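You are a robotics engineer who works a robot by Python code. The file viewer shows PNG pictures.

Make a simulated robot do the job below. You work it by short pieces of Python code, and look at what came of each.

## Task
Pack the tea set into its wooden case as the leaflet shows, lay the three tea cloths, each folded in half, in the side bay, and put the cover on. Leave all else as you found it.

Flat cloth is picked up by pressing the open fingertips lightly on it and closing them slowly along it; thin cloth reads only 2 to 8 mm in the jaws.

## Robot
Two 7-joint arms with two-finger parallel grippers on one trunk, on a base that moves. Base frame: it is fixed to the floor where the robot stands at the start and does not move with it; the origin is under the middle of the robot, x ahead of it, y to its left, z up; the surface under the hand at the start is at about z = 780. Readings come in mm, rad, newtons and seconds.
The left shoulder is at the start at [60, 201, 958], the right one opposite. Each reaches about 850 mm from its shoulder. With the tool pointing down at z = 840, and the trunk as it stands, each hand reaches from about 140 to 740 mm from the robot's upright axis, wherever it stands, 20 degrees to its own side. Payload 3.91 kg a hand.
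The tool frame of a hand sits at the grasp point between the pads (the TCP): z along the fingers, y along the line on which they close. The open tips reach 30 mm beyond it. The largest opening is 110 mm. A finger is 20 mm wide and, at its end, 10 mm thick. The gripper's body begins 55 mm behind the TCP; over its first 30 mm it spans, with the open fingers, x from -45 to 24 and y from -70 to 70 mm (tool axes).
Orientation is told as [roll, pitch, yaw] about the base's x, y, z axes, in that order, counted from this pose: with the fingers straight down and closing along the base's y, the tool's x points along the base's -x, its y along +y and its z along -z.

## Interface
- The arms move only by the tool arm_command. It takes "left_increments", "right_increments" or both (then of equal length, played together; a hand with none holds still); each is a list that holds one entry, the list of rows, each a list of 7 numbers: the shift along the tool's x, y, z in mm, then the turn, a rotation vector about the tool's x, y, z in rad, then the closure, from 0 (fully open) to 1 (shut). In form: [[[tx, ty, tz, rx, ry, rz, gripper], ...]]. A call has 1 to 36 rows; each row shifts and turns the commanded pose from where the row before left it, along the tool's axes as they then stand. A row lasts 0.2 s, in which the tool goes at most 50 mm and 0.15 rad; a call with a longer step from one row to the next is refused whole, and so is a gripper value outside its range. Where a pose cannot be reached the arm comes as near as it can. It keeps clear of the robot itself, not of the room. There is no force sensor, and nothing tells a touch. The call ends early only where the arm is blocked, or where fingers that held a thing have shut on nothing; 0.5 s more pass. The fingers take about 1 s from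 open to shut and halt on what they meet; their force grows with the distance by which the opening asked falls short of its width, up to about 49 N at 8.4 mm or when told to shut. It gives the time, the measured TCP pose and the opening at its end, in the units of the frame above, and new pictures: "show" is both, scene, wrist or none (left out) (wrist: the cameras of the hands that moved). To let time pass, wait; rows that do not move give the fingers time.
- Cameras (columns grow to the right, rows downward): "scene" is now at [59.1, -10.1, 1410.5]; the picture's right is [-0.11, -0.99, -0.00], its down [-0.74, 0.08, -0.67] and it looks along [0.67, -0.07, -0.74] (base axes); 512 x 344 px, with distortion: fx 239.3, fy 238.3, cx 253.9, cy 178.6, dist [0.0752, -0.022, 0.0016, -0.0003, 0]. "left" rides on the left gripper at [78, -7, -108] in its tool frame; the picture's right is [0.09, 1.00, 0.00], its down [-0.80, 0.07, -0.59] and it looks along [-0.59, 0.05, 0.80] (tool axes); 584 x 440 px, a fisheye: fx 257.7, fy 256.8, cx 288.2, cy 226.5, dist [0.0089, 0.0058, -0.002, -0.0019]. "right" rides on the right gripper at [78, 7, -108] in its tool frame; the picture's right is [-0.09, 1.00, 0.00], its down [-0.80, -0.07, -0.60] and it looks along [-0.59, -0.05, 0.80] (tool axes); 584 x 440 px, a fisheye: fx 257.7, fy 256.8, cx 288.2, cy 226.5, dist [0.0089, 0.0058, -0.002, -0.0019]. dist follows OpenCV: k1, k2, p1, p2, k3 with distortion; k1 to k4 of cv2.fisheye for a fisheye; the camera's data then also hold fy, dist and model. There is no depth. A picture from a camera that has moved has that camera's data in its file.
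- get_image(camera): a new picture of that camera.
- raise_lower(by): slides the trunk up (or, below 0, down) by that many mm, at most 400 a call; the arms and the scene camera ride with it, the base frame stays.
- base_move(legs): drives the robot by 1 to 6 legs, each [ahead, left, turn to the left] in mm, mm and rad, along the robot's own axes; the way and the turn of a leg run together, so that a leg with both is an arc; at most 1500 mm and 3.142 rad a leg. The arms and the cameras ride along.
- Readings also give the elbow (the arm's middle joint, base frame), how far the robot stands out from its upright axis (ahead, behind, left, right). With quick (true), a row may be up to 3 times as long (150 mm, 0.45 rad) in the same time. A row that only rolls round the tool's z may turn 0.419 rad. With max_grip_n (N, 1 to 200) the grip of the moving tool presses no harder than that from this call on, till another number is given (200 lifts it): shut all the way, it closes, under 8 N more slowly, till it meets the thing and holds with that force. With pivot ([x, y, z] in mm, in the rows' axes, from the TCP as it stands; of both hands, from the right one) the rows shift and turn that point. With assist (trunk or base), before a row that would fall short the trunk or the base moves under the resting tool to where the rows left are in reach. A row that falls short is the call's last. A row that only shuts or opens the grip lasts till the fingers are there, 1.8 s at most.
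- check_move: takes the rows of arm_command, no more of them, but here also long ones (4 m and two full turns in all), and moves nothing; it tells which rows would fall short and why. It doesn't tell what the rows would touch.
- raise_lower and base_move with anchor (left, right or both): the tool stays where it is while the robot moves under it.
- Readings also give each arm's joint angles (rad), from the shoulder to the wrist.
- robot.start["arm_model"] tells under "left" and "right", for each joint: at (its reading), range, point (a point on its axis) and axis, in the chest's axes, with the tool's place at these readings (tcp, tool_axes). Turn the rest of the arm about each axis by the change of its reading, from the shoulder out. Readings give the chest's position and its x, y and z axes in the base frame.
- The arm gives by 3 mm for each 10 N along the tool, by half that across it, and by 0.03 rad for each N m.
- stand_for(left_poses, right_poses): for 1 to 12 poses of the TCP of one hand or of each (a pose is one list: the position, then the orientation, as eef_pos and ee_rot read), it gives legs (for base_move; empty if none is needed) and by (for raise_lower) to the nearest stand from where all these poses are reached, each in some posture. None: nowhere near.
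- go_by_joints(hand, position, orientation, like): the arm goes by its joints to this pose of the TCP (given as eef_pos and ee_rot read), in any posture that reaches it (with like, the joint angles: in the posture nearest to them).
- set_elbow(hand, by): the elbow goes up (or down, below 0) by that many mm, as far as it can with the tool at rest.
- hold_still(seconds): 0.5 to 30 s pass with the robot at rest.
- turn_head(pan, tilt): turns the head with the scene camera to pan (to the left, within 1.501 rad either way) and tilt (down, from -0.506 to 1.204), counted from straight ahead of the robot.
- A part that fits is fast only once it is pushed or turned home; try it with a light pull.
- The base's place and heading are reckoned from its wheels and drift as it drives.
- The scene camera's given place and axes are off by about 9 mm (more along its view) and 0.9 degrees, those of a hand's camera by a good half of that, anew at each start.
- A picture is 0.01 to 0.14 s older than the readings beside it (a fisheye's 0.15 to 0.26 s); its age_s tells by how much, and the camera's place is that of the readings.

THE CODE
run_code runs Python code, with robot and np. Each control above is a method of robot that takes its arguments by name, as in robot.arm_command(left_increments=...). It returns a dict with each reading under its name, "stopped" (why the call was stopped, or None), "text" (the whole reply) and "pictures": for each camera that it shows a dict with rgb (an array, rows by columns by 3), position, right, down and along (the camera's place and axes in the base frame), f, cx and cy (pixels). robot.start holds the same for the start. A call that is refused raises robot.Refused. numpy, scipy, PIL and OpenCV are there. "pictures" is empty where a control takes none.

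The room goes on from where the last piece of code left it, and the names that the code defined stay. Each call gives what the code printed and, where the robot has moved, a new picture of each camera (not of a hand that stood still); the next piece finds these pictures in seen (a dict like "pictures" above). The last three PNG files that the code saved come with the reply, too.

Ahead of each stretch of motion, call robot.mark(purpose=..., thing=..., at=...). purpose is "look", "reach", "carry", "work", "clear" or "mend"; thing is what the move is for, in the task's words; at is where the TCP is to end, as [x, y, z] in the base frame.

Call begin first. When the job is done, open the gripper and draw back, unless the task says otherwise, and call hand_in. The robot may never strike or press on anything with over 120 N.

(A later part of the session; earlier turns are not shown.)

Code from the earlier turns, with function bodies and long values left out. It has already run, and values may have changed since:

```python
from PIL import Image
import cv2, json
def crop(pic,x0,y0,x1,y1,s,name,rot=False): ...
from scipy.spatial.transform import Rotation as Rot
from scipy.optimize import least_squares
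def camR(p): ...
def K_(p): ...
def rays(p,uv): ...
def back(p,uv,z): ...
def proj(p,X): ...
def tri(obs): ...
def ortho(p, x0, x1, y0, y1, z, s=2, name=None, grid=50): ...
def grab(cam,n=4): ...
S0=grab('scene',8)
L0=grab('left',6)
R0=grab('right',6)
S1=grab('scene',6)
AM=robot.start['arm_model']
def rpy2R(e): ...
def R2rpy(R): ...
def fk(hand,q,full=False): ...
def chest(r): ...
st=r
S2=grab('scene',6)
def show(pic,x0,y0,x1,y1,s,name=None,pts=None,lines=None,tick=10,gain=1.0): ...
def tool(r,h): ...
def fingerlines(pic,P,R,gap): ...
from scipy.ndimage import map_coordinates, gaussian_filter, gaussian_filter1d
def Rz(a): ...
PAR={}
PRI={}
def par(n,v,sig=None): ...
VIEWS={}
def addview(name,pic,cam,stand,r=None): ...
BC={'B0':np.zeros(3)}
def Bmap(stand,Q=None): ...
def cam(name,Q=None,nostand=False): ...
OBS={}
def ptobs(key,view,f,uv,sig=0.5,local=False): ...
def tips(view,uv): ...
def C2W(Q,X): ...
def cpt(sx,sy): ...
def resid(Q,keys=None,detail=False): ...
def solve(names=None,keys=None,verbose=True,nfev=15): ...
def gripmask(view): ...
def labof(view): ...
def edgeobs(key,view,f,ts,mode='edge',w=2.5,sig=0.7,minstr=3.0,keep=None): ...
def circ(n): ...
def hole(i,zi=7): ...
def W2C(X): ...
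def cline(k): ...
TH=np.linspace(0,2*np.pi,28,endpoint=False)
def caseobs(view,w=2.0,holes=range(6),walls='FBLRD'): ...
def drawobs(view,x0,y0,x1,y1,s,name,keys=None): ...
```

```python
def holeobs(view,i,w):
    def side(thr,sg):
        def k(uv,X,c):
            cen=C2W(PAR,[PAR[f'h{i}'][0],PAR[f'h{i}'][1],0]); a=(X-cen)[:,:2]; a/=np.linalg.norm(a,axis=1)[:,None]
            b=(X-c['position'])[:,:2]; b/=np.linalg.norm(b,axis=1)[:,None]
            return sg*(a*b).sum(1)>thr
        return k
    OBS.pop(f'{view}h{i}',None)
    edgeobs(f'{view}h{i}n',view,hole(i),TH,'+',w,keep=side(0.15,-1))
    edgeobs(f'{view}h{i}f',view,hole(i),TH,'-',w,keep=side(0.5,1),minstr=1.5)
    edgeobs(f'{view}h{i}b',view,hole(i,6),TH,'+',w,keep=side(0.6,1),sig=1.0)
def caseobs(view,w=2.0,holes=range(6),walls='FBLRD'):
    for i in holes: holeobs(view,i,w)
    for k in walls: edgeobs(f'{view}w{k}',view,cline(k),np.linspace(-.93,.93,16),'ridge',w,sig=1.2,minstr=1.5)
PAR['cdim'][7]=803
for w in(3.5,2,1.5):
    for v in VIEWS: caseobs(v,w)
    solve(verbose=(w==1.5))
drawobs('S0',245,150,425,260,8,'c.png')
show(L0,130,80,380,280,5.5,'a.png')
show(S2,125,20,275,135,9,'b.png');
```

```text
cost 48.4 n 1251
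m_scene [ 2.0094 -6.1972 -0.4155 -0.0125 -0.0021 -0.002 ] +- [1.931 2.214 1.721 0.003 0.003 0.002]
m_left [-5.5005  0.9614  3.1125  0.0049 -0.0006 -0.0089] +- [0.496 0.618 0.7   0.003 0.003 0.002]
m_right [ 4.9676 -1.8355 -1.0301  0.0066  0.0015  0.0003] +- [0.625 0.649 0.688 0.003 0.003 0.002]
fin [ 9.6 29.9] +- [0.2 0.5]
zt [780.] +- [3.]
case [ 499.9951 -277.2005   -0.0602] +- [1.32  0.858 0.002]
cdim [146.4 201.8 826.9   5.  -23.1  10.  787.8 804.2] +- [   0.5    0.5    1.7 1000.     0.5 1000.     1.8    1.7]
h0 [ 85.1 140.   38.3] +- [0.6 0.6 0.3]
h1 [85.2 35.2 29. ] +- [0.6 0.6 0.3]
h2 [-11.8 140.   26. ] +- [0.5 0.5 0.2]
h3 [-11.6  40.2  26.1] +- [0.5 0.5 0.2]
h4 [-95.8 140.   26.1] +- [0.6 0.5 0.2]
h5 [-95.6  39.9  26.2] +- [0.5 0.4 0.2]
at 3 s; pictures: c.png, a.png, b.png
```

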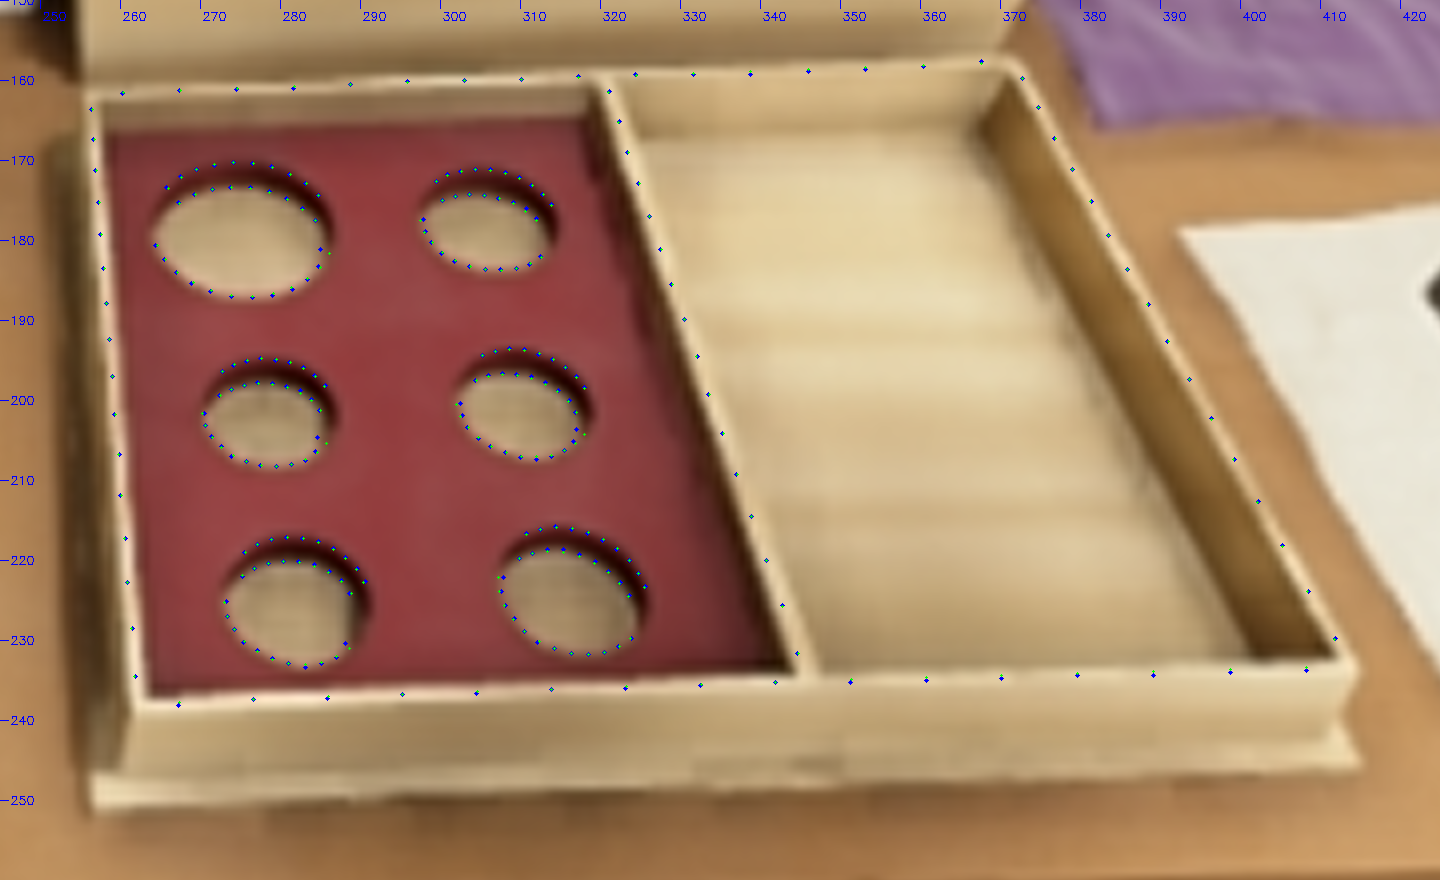

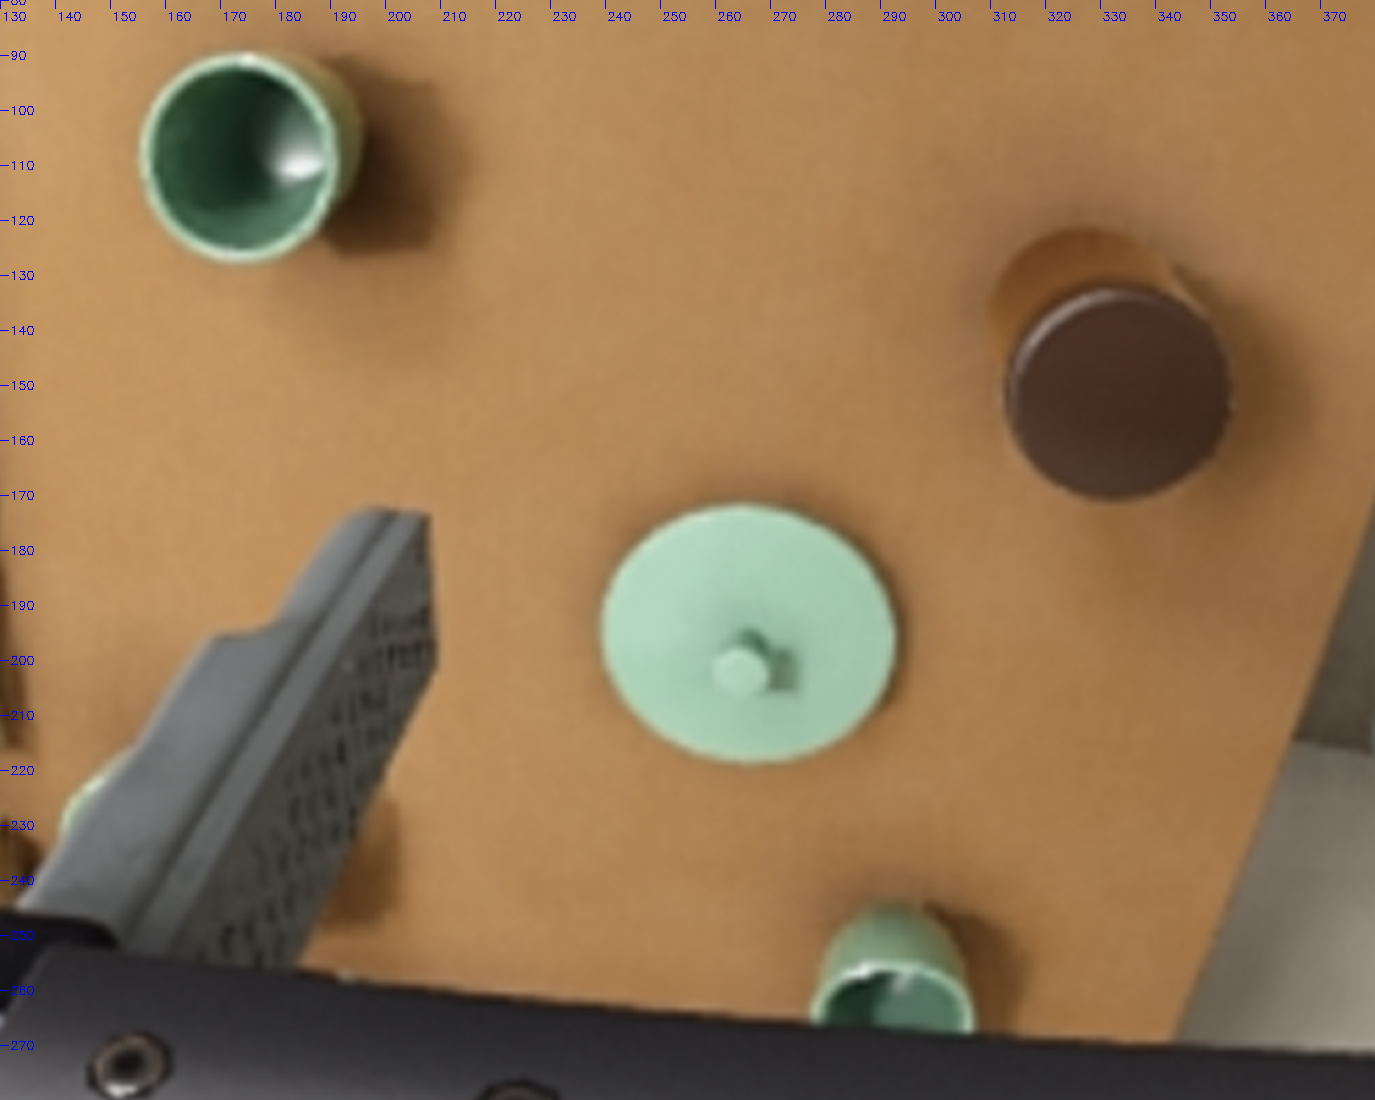

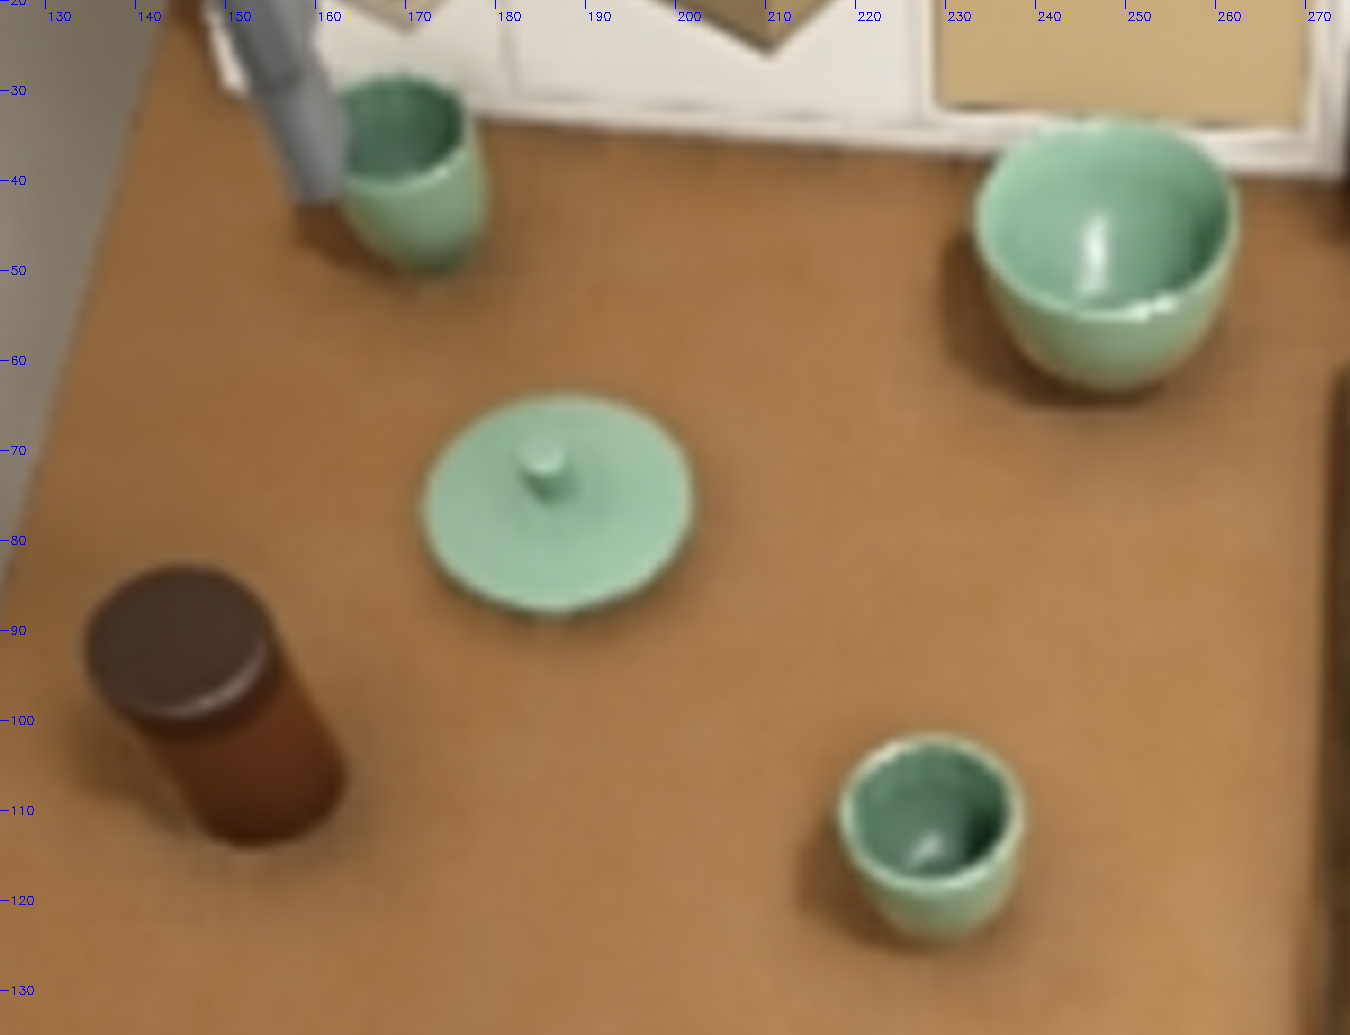

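```python
def T(*obs): X,e=tri([(cam(v),np.array(uv,float)) for v,uv in obs]); print(np.round(X,1),e); return X
X=T(('L0',(173.6,108.5)),('S2',(228.6,110))); par('cupA',[*X,25])
X=T(('L0',(266.2,195.3)),('S2',(187,75.8))); par('lid',[*X,46])
X=T(('L0',(264.7,202.1)),('S2',(185.3,70.8))); par('knob',[*X,8])
X=T(('L0',(333.8,151.7)),('S2',(144.5,91))); par('caddy',[*X,27])
X=T(('L0',(292.2,265)),('S2',(168.5,34))); par('cupB',[*X,25])
X=T(('R0',(492.7,271.4)),('S2',(248,44))); par('bowl',[*X,43])
def farside(n,thr=-0.1):
    def k(uv,X,c):
        a=(X-PAR[n][:3])[:,:2]; a/=np.linalg.norm(a,axis=1)[:,None]
        b=(X-c['position'])[:,:2]; b/=np.linalg.norm(b,axis=1)[:,None]
        return (a*b).sum(1)>thr
    return k
def thingobs(v,names,w):
    for n in names:
        if n in('lid',): edgeobs(v+n,v,circ(n),TH,'edge',w)
        elif n=='knob': edgeobs(v+n,v,circ(n),TH[::2],'+',min(w,1.5),minstr=.7,sig=1)
        elif n=='caddy': edgeobs(v+n,v,circ(n),TH,'-',w,keep=farside(n))
        else: edgeobs(v+n,v,circ(n),TH,'ridge',w,minstr=1,sig=1)
for w in (2.5,1.5):
    thingobs('L0',['cupA','lid','knob','caddy','cupB'],w); thingobs('R0',['cupA','lid','bowl'],w)
    thingobs('S0',['cupA','lid','caddy','bowl'],w); thingobs('S2',['cupA','lid','knob','caddy','bowl','cupB'],w); thingobs('S1',['bowl'],w)
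    solve(verbose=(w==1.5))
drawobs('S2',125,20,275,135,9,'a.png'); drawobs('R0',470,160,570,300,8,'b.png')
show(S0,240,80,410,175,9,'c.png');
```

```text
[454.   70.7 821.8] [array([-0.6,  0.6]), array([-0.3,  0.4])]
[606.5 209.2 786.3] [array([-0.3,  0.3]), array([-0.1,  0.2])]
[608.1 208.9 805.5] [array([ 0., -0.]), array([ 0., -0.])]
[496.1 298.1 845.7] [array([-0.4,  0.2]), array([-0.2,  0.1])]
[730.8 266.6 824.9] [array([-0.3,  0.5]), array([-0.1,  0.4])]
[690.3  17.9 825.9] [array([0.1, 1. ]), array([-0. ,  0.9])]
cost 65.4 n 1683
m_scene [ 1.1384 -6.7286 -1.053  -0.0131 -0.0015 -0.0025] +- [1.739 1.843 1.331 0.003 0.002 0.002]
m_left [-5.5873  0.8619  3.1788  0.0044 -0.0001 -0.009 ] +- [0.446 0.579 0.689 0.003 0.002 0.002]
m_right [ 5.0196 -1.8613 -1.0522  0.0064  0.0012  0.0005] +- [0.493 0.617 0.686 0.003 0.002 0.002]
fin [ 9.6 30. ] +- [0.2 0.5]
zt [780.] +- [3.]
case [ 500.2167 -277.1094   -0.0602] +- [1.079 0.733 0.002]
cdim [146.5 202.  826.7   5.  -23.1  10.  787.5 803.9] +- [   0.5    0.4    1.4 1000.     0.5 1000.     1.4    1.3]
h0 [ 85.1 140.1  38.3] +- [0.6 0.5 0.3]
h1 [85.3 35.3 29. ] +- [0.6 0.6 0.3]
h2 [-11.8 140.2  26.1] +- [0.5 0.5 0.2]
h3 [-11.5  40.3  26.1] +- [0.5 0.5 0.2]
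h4 [-95.8 140.1  26.1] +- [0.5 0.5 0.2]
h5 [-95.6  39.9  26.2] +- [0.5 0.4 0.2]
cupA [453.7  71.  822.7  26.5] +- [1.  0.8 1.5 0.2]
lid [608.5 209.3 785.8  46.3] +- [1.6 0.9 2.1 0.3]
knob [607.5 208.9 806.5   7.7] +- [2.5 1.  3.5 0.4]
caddy [497.7 299.1 843.9  27.6] +- [1.5 1.2 2.9 0.4]
cupB [733.3 266.7 824.5  27.8] +- [9.  3.8 8.  0.9]
bowl [689.6  16.9 829.9  43.1] +- [10.2  1.2  9.2  0.8]
at 3 s; pictures: a.png, b.png, c.png
```

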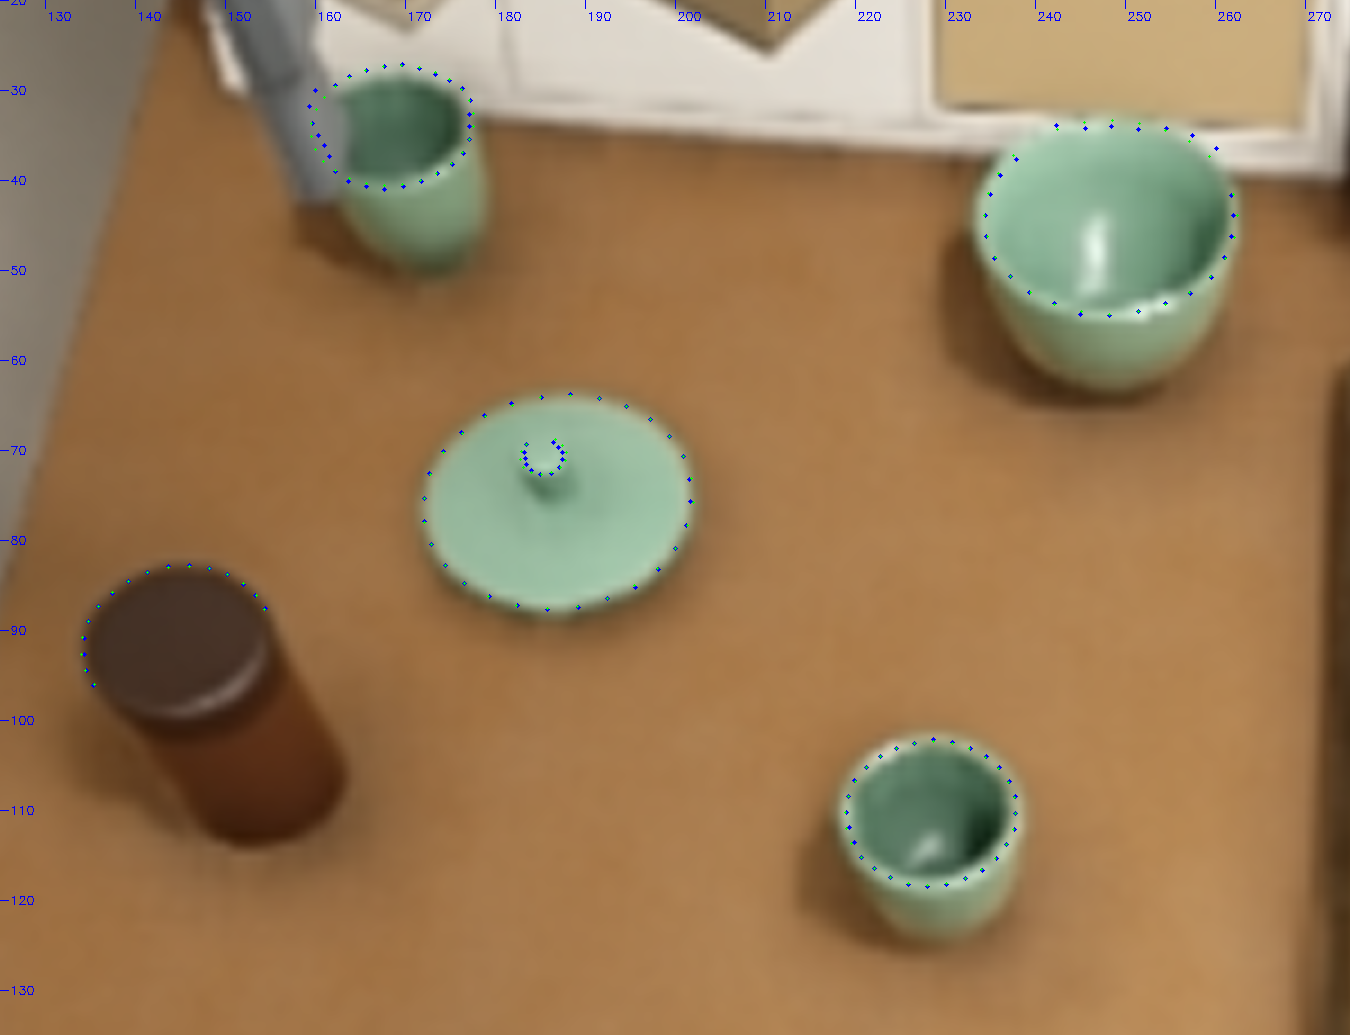

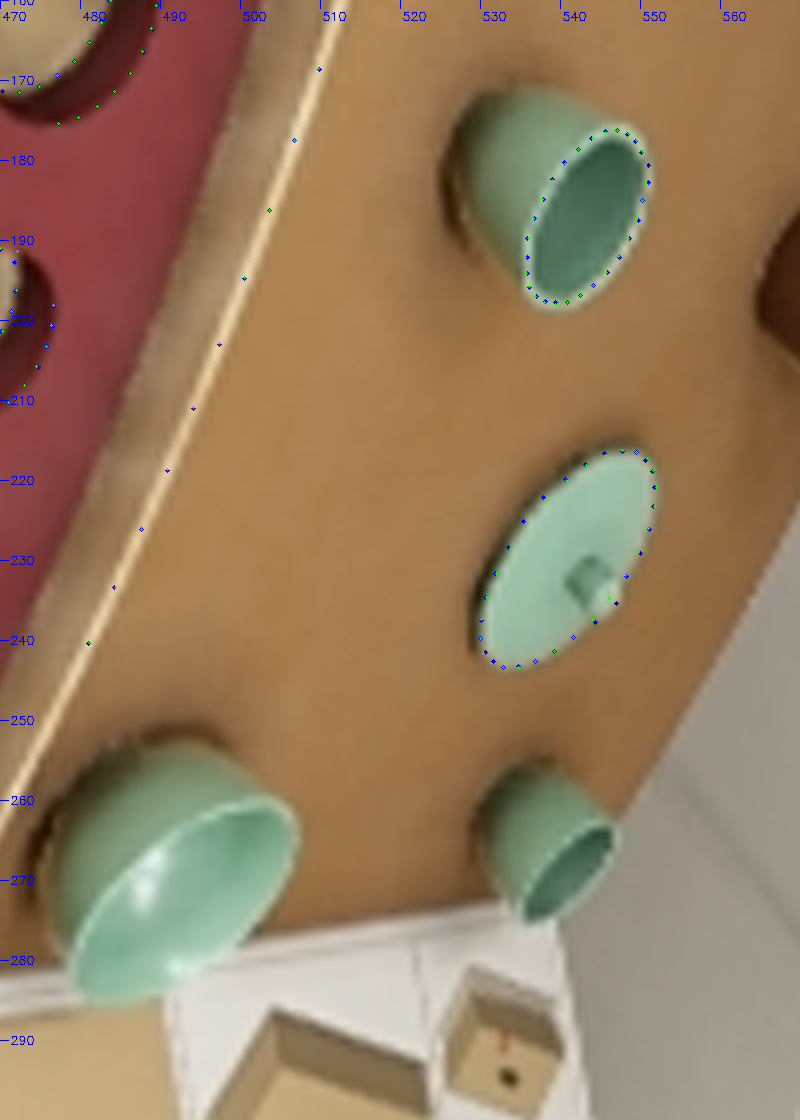

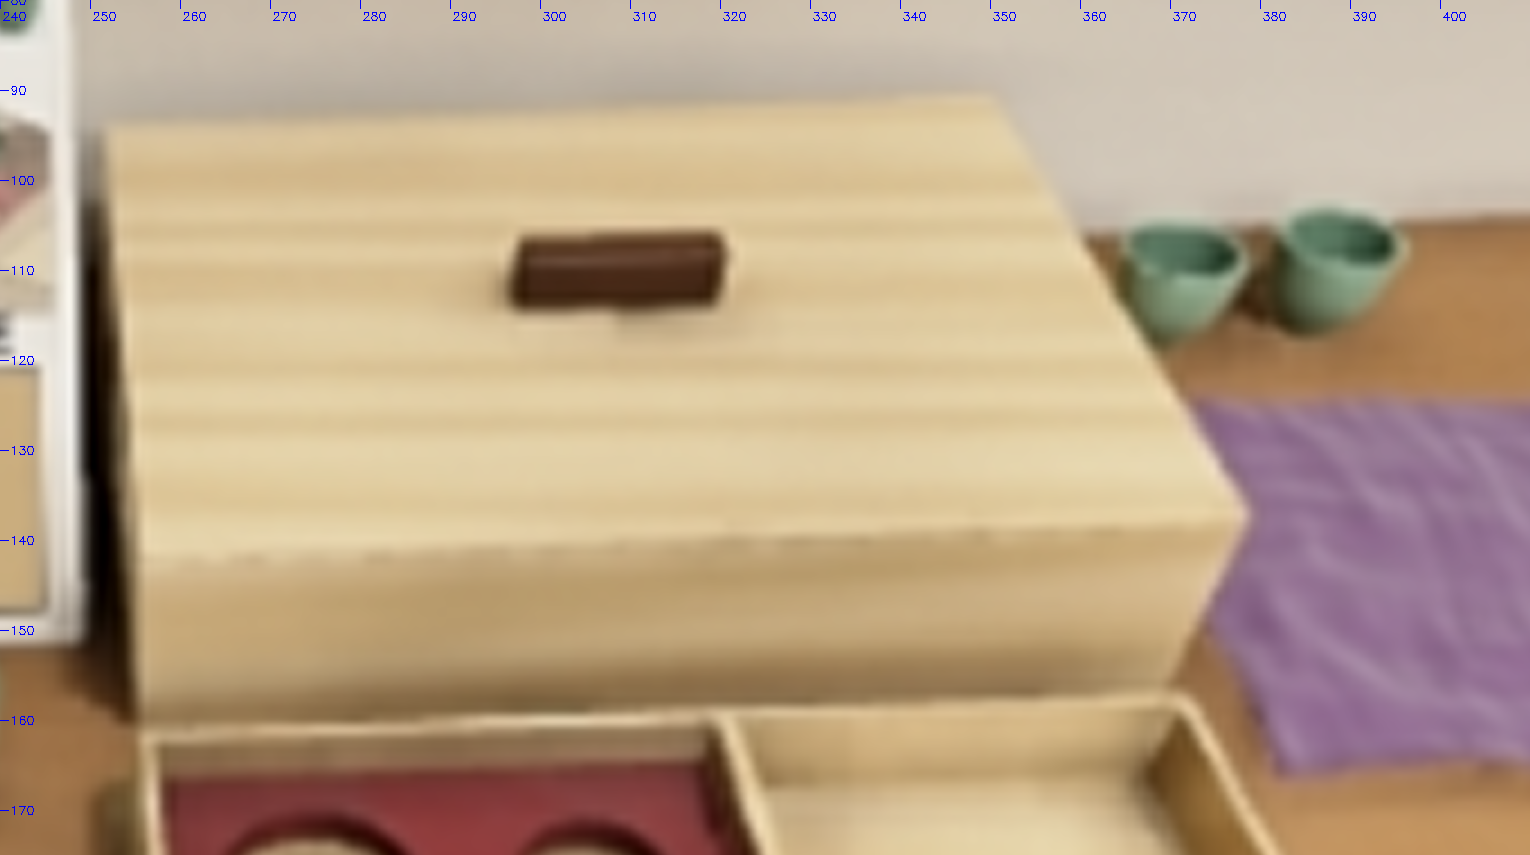

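```python
BODY={'left':[(116,260),(133,245),(150,250),(467,270),(488,318),(514,385),(492,422),(440,440),(130,440),(82,385),(103,315)],
      'right':[(101,322),(116,268),(300,268),(450,253),(468,300),(490,385),(472,412),(380,440),(150,440),(76,392)]}
def gripmask(view):
    v=VIEWS[view]; H,W=v['pic']['rgb'].shape[:2]
    if 'mask' in v: return v['mask']
    m=np.zeros((H,W),np.uint8)
    if v['cam']!='scene':
        c=cam(view,nostand=True); P,R=v['tool']; g=v['gap']/2
        def box(x0,x1,y0,y1,z0,z1):
            pts=np.array([[x,y,z] for x in np.linspace(x0,x1,4) for y in np.linspace(y0,y1,4) for z in np.linspace(z0,z1,4)])
            cv2.fillConvexPoly(m,cv2.convexHull(proj(c,P+pts@R.T).astype(np.int32)),1)
        for s in(1,-1): box(-10,10,s*g,s*(g+10),-5,30); box(-10,10,s*g,s*(g+17),-50,12)
        cv2.fillPoly(m,[np.array(BODY[v['cam']],np.int32)],1)
        yy,xx=np.mgrid[:H,:W]; m[np.hypot(xx-288,yy-226)>282]=1
        m=cv2.dilate(m,np.ones((7,7),np.uint8))
    m[:3]=1;m[-3:]=1;m[:,:3]=1;m[:,-3:]=1
    v['mask']=m; return m
for v in VIEWS.values(): v.pop('mask',None)
for w in (2.5,1.5):
    thingobs('R0',['bowl','cupB'],w); thingobs('L0',['cupB'],w)
    solve(verbose=['bowl','cupB','cupA'] if w==1.5 else False)
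print('table edge',np.round(back(cam('S2'),np.array([[320,457],[700,477],[1100,503],[1500,524]])/3-1/3,780)))
print('cover corners',np.round(back(cam('S0'),[(251.7,94.2),(350,90.5),(378.7,137.3),(255,141.5)],870)))
print('far cups',np.round(back(cam('S0'),[(371.5,108),(388.7,106.6)],823)))
def ik(hand,P,R,base,dz=0,q0=None,tries=6):
    c=np.array([base[0]+1.3,base[1],958.3+dz]); C=Rz(base[2]); Pl=C.T@(np.array(P,float)-c); Rl=C.T@R
    m=AM[hand]; lo,hi=np.array(m['range']).T; best=None
    rng=np.random.default_rng(0)
    for k in range(tries):
        q=np.clip(np.array(q0 if q0 is not None else m['at'])+(rng.normal(0,.4,7) if k else 0),lo+.06,hi-.06)
        def f(x):
            p,A=fk(hand,x); return np.r_[p-Pl,200*Rot.from_matrix(A@Rl.T).as_rotvec(),0.3*(x-q)]
        s=least_squares(f,q,bounds=(lo+.03,hi-.03),max_nfev=40); e=np.linalg.norm(s.fun[:6])
        if best is None or e<best[0]: best=(e,s.x)
        if e<1: break
    return round(best[0],1),np.round(best[1],2)
def ori(yaw=0,tilt=0,roll=0): return Rz(np.radians(yaw))@rpy2R([np.radians(roll),-np.radians(tilt),0])
def H(i): return C2W(PAR,[PAR[f'h{i}'][0],PAR[f'h{i}'][1],0])[:2]
b1=(105,-60,-0.06)
for n,P,y in [('caddy',[498,299,840],10),('h1',[*H(1),848],-45),('h1up',[*H(1),930],-45),('bowl',[690,17,843],-15),('h0',[*H(0),851],-45),('cupB',[733,267,836],0),('cupBup',[733,267,920],0),('h3',[*H(3),845],-45),('h2',[*H(2),845],-45)]:
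    print(n,np.round(P),ik('left',P,ori(y),b1))
```

```text
cost 69.3 n 1737
cupA [453.6  71.  822.9  26.5] +- [1.  0.7 1.5 0.2]
cupB [734.8 267.4 823.1  28.1] +- [2.7 1.9 2.5 0.6]
bowl [690.9  17.  828.8  43.1] +- [1.9 1.  1.9 0.4]
table edge [[ 343.  406.  780.]
 [ 324.   58.  780.]
 [ 298. -306.  780.]
 [ 279. -637.  780.]]
cover corners [[1036. -106.  870.]
 [1015. -539.  870.]
 [ 690. -520.  870.]
 [ 716.  -85.  870.]]
far cups [[ 941. -621.  823.]
 [ 941. -697.  823.]]
caddy [498 299 840] (np.float64(0.0), array([ 0.24,  0.27, -0.21,  1.93, -0.36,  0.82,  0.02]))
h1 [ 588. -247.  848.] (np.float64(0.0), array([-0.63,  1.16,  0.16,  1.  , -0.43,  1.26,  0.18]))
h1up [ 588. -247.  930.] (np.float64(0.0), array([-0.68,  1.09,  0.17,  0.87, -0.4 ,  1.46,  0.15]))
bowl [690  17 843] (np.float64(0.0), array([-0.2 ,  0.89,  0.04,  1.21, -0.41,  1.15,  0.21]))
h0 [ 594. -142.  851.] (np.float64(0.0), array([-0.46,  0.94,  0.17,  1.33, -0.48,  1.13,  0.11]))
cupB [733 267 836] (np.float64(0.0), array([ 0.22,  0.88, -0.02,  0.96, -0.35,  1.24, -0.06]))
cupBup [733 267 920] (np.float64(0.0), array([ 0.17,  0.81, -0.01,  0.83, -0.34,  1.45, -0.08]))
h3 [ 491. -236.  845.] (np.float64(0.0), array([-0.71,  0.99,  0.19,  1.4 , -0.45,  1.08,  0.39]))
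h2 [ 497. -136.  845.] (np.float64(0.0), array([-0.53,  0.78,  0.2 ,  1.69, -0.5 ,  0.97,  0.31]))
at 3 s; pictures: none, as the robot has not moved
```

```python
from scipy.spatial.transform import Slerp
STAND='B0'
def n2w(P,R=None):
    RB,tB=Bmap(STAND); return (RB@P+tB,RB@R) if R is not None else RB@P+tB
def w2n(P,R=None):
    RB,tB=Bmap(STAND); return (RB.T@(np.array(P,float)-tB),RB.T@R) if R is not None else RB.T@(np.array(P,float)-tB)
def now(h): return n2w(*tool(st,h))
GRIP={'left':0.,'right':0.}; CMD={}
def sync(): 
    for h in('left','right'): CMD[h]=tool(st,h)
def g2c(gap): return float(np.clip(1-gap/110.,0,1))
def dense(start,wps):
    # wps: dict(p,R,gap,r(blend),v(speed limit mm/row on the way to it)); world frame
    Ps=[np.array(start[0],float)]; Rs=[start[1]]; Gs=[start[2]]; Vs=[]; Bs=[0]
    for w in wps:
        Ps.append(np.array(w.get('p',Ps[-1]),float)); Rs.append(w.get('R',Rs[-1])); Gs.append(g2c(w['gap']) if 'gap' in w else Gs[-1]); Vs.append(w.get('v',46)); Bs.append(w.get('r',40))
    n=len(Ps); rv=[np.zeros(3)]
    for i in range(1,n): rv.append(Rot.from_matrix(Rs[i]@Rs[0].T).as_rotvec())
    Z=np.array([np.r_[Ps[i],rv[i],Gs[i]] for i in range(n)])
    L=[max(np.linalg.norm(Ps[i+1]-Ps[i]),330*np.linalg.norm(rv[i+1]-rv[i]),1e-6) for i in range(n-1)]
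    out=[Z[0]]; V=[Vs[0]]
    for i in range(n-1):
        a=0 if i==0 else min(Bs[i],L[i]*.5,L[i-1]*.5)/L[i]
        b=0 if i==n-2 else min(Bs[i+1],L[i]*.5,L[i+1]*.5)/L[i]
        for t in np.linspace(a,1-b,60)[1:]: out.append(Z[i]+(Z[i+1]-Z[i])*t); V.append(Vs[i])
        if b>0:
            p0=out[-1]; p2=Z[i+1]+(Z[i+2]-Z[i+1])*b*L[i]/L[i+1]
            for t in np.linspace(0,1,40)[1:]: out.append((1-t)**2*p0+2*t*(1-t)*Z[i+1]+t*t*p2); V.append(Vs[i] if t<.7 else Vs[i+1])
    return np.array(out),np.array(V),Rs[0]
def timed(Zs,V,acc=14):
    ds=np.max([np.maximum(np.linalg.norm(np.diff(Z[:,:3],axis=0),axis=1),345*np.linalg.norm(np.diff(Z[:,3:6],axis=0),axis=1)) for Z in Zs],0)+1e-9
    v=V.astype(float).copy(); v[0]=min(v[0],3); v[-1]=min(v[-1],2.5)
    for i in range(len(ds)): v[i+1]=min(v[i+1],np.sqrt(v[i]**2+2*acc*ds[i]))
    for i in range(len(ds)-1,-1,-1): v[i]=min(v[i],np.sqrt(v[i+1]**2+2*acc*.8*ds[i]))
    t=np.r_[0,np.cumsum(2*ds/(v[1:]+v[:-1]))]; N=max(1,int(np.ceil(t[-1]))); tt=np.linspace(0,t[-1],N+1)[1:]
    return [np.stack([np.interp(tt,t,Z[:,k]) for k in range(7)],1) for Z in Zs]
def torows(h,poses):
    P,R=CMD[h]; rows=[]
    for Pw,Rw,g in poses:
        Pn,Rn=w2n(Pw,Rw); rows.append([float(x) for x in (*(R.T@(Pn-P)),*Rot.from_matrix(R.T@Rn).as_rotvec(),np.clip(g,0,1))]); P,R=Pn,Rn
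    return rows,(P,R)
def plan(h,wps,acc=14):
    Z,V,Ra=dense((*n2w(*CMD[h]),GRIP[h]),wps); Z=timed([Z],V,acc)[0]
    return [(z[:3],Rot.from_rotvec(z[3:6]).as_matrix()@Ra,z[6]) for z in Z]
def report(hs=('left','right')):
    for h in hs:
        P,R=now(h); Pc,Rc=n2w(*CMD[h])
        print(h,np.round(P,1),'rpy',np.round(np.degrees(R2rpy(R)),1),'gap',st[h+'_finger_gap'],'err',np.round(P-Pc,1),np.round(Rot.from_matrix(R@Rc.T).as_rotvec(),3),'q',np.round(st[h+'_joint angles'],2),'elb',st[h+'_elbow'])
    print('t',st['time'],'stopped',st['stopped'],'chest',st['chest position'])
def check(**poses):
    out=True
    n=max(len(p) for p in poses.values()); k=int(np.ceil(n/36))
    args={h+'_increments':[torows(h,p[::-1][::k][::-1])[0]] for h,p in poses.items()}
    a=robot.check_move(**args); print('check:',n,'rows;',a['text'][:600]); return a
def play(kw=None,**poses):
    global st
    n=max(len(p) for p in poses.values()); k=int(np.ceil(n/36)); m=int(np.ceil(n/k))
    for i in range(0,n,m):
        args={}; ends={}
        for h,p in poses.items():
            rows,ends[h]=torows(h,p[i:i+m]); args[h+'_increments']=[rows]
        st=robot.arm_command(**args,**(kw or {}))
        for h,p in poses.items(): CMD[h]=ends[h]; GRIP[h]=float(np.clip(p[i:i+m][-1][2],0,1))
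        if st['stopped']:
            print('STOPPED',st['text']); sync(); return False
    report(tuple(poses)); return True
def go(h,wps,acc=14,**kw): return play(kw,**{h:plan(h,wps,acc)})
def grip(h,gap,n=1,**kw):
    P,R=n2w(*CMD[h]); return play(kw,**{h:[(P,R,g2c(gap))]*n})
def leg(x,y,th):
    # world target of the base -> one arc leg
    bx,by,bh=st['robot x, y, heading']; RB,tB=Bmap(STAND); Pn=w2n([x,y,0]); dth=th-PAR[STAND][2]-bh
    d=(Rz(-bh)@(Pn-[bx,by,0]))[:2]
    if abs(dth)>1e-4:
        V=np.array([[np.sin(dth),-(1-np.cos(dth))],[1-np.cos(dth),np.sin(dth)]])/dth; d=np.linalg.solve(V,d)
    return [float(d[0]),float(d[1]),float(dth)]
def newstand(name,sig=(15,15,.02)):
    global STAND
    RB,tB=Bmap(STAND); c=np.array([*st['robot x, y, heading'][:2],0.]); BC[name]=c; d=RB@c+tB-c
    par(name,[d[0],d[1],PAR[STAND][2]],sig); STAND=name; sync()
def snap(name,camn,n=3):
    addview(name,grab(camn,n),camn,STAND,st); return cam(name)
sync()
robot.mark(purpose="reach",thing="tea caddy",at=[498,299,840])
lg=leg(105,-60,-0.058); print(lg)
st=robot.base_move(legs=[lg]); print(st['text'])
newstand('B1'); snap('S3','scene'); snap('L1','left'); snap('R1','right');
```

```text
[105.70688995483478, -57.47686890898693, -0.062]
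time: 4.5
left_eef_pos: [580.4, 150.3, 1064.8]
left_ee_rot: [0.002, 0.004, -0.065]
left_finger_gap: 110.2
left_joint angles: [-0.161, 0.288, 0.016, 1.337, -0.351, 1.581, 0.182]
left_elbow: [277.0, 227.0, 1268.0]
right_eef_pos: [418.4, -545.2, 1049.6]
right_ee_rot: [0.002, 0.002, -0.063]
right_finger_gap: 110.2
right_joint angles: [0.506, 0.019, 0.037, 1.452, -0.312, 1.51, -0.475]
right_elbow: [149.0, -385.0, 1275.0]
trunk travel left (down, up): [-402.0, 188.0]
robot x, y, heading: [101.9, -60.3, -0.06]
stands out: [510.0, 290.0, 360.0, 530.0]
chest position: [105.1, -62.0, 958.2]
chest axes: [[0.9981, -0.062, -0.0017], [0.062, 0.9981, 0.0005], [0.0016, -0.0006, 1.0]]
head pan, tilt: [0.0, 1.201]
at 5 s; pictures: scene, right, left
```

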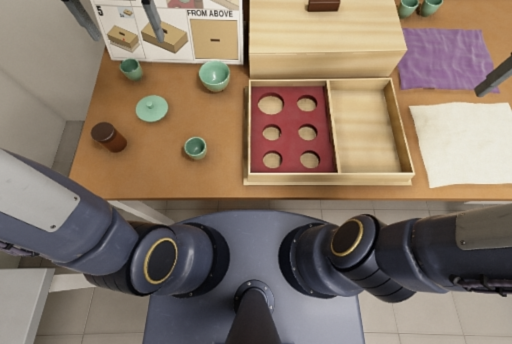

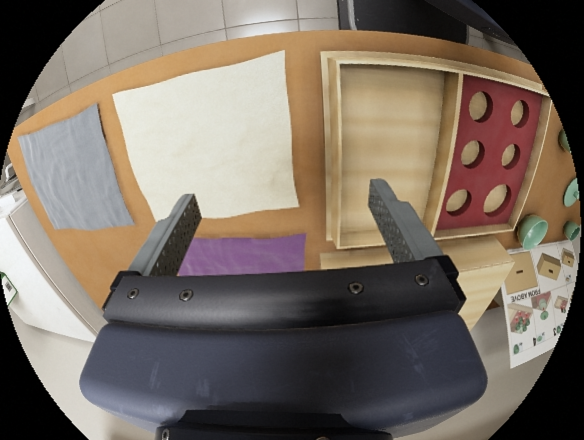

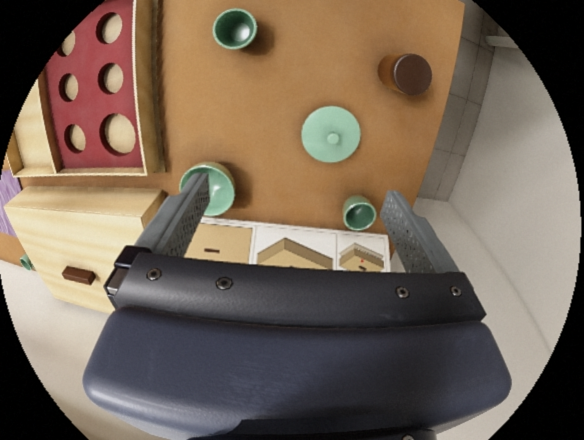

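```python
import time; t0=time.time()
def allobs(w):
    for v in('S3','L1','R1'): caseobs(v,w)
    thingobs('L1',['cupA','lid','knob','caddy','cupB','bowl'],w); thingobs('R1',['bowl'],w); thingobs('S3',['cupA','lid','caddy'],w)
for w in(4,2.5):
    allobs(w); solve(['B1'],[k for k in OBS if OBS[k]['view'] in('S3','L1','R1')])
allobs(1.5); solve()
print(time.time()-t0)
drawobs('L1',0,0,450,320,3.4,'a.png'); drawobs('R1',300,30,584,300,4,'b.png')
```

```text
cost 225.7 n 918
B1 [-0.7486 -1.0597 -0.0002] +- [0.099 0.208 0.   ]
cost 157.9 n 899
B1 [-0.6377 -1.1251 -0.    ] +- [0.1  0.21 0.  ]
cost 101.2 n 2633
m_scene [ 1.6553 -7.9407 -0.758  -0.0141 -0.002  -0.0025] +- [1.428 1.474 1.087 0.002 0.002 0.002]
m_left [-5.6189  0.8098  2.9911  0.0037  0.0001 -0.0091] +- [0.37  0.507 0.674 0.002 0.002 0.001]
m_right [ 4.987  -1.9453 -1.0295  0.0059  0.0015 -0.0002] +- [0.375 0.499 0.672 0.002 0.002 0.001]
fin [ 9.6 29.9] +- [0.2 0.5]
zt [780.] +- [3.]
case [ 500.4736 -277.202    -0.0598] +- [0.867 0.628 0.002]
cdim [146.5 202.  826.4   5.  -22.9  10.  787.1 803.7] +- [   0.3    0.3    1.  1000.     0.4 1000.     1.1    1. ]
h0 [ 85.  140.1  38.4] +- [0.4 0.4 0.2]
h1 [85.1 35.3 29. ] +- [0.4 0.4 0.2]
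h2 [-11.9 140.2  26.1] +- [0.4 0.3 0.1]
h3 [-11.7  40.3  26.1] +- [0.4 0.3 0.2]
h4 [-95.9 140.1  26.1] +- [0.4 0.4 0.1]
h5 [-95.7  40.   26.2] +- [0.4 0.3 0.1]
cupA [454.   70.8 822.2  26.5] +- [0.8 0.7 1.1 0.2]
lid [608.8 209.1 785.3  46.3] +- [1.2 0.8 1.4 0.2]
knob [608.6 208.8 805.    7.9] +- [1.4 0.9 2.2 0.3]
caddy [497.2 298.8 844.2  27.7] +- [1.  0.9 1.6 0.3]
cupB [734.6 267.7 822.4  27.3] +- [1.9 1.3 1.8 0.5]
bowl [691.   17.2 828.2  43.2] +- [1.2 0.8 1.3 0.3]
B1 [-1.1898 -1.186   0.0004] +- [0.74  0.858 0.001]
8.050408363342285
at 5 s; pictures: a.png, b.png
```

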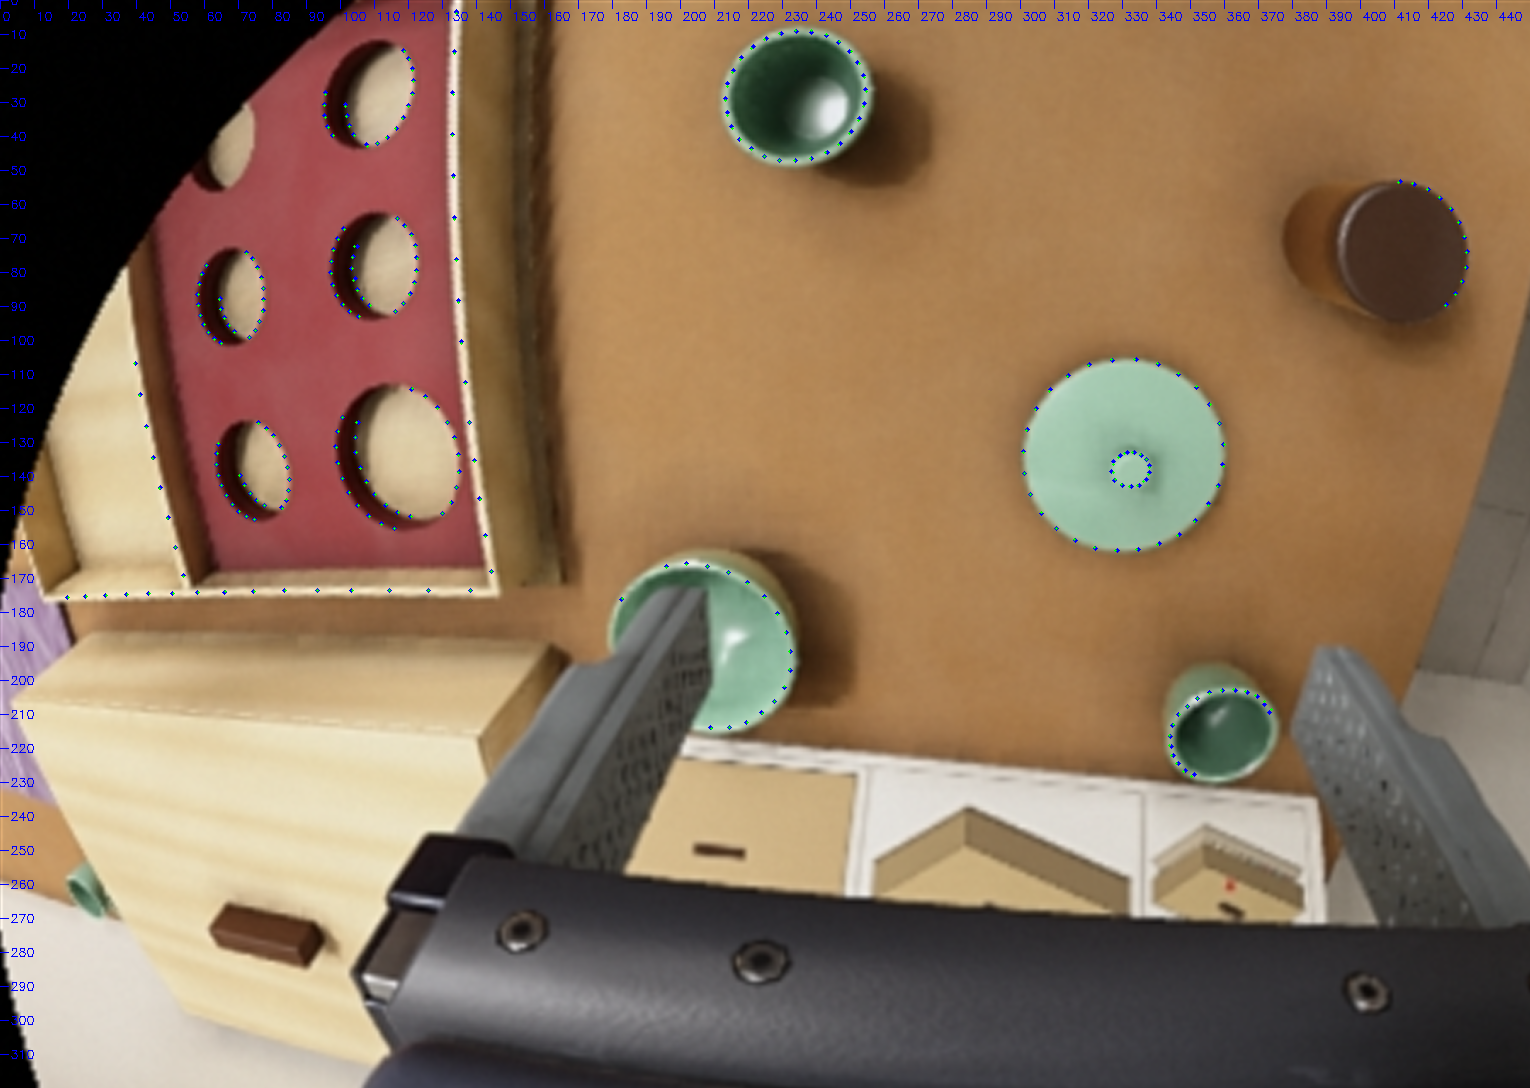

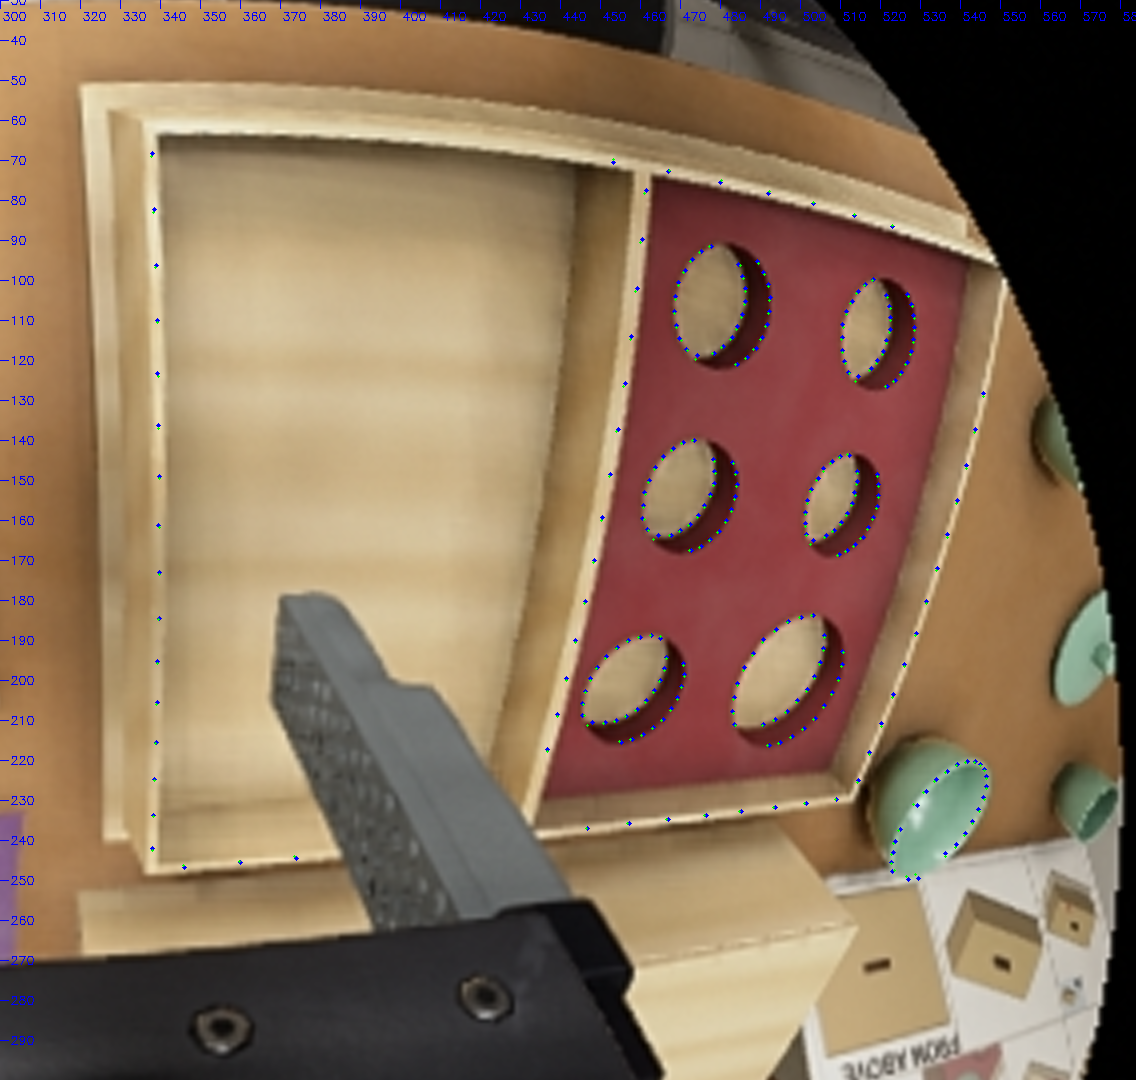

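```python
c=PAR['caddy']
robot.mark(purpose="reach",thing="tea caddy",at=[float(c[0]),float(c[1]),838])
p=plan('left',[dict(p=[c[0],c[1],935],R=ori(10),gap=80,r=60),dict(p=[c[0],c[1],890])])
check(left=p); play(left=p)
snap('L2','left')
thingobs('L2',['caddy','lid','knob'],3)
drawobs('L2',150,80,450,290,5,'a.png')
```

```text
check: 9 rows; every row is in reach
left [496.5 298.7 890.6] rpy [ 0.2  0.  10. ] gap 79.2 err [-0.7 -0.1  0.6] [0.004 0.001 0.001] q [ 0.18  0.17 -0.22  1.87 -0.35  0.99  0.01] elb [240.0, 256.0, 1268.0]
t 7.5 stopped None chest [104.7, -61.6, 958.3]
at 8 s; pictures: scene, left, a.png
```

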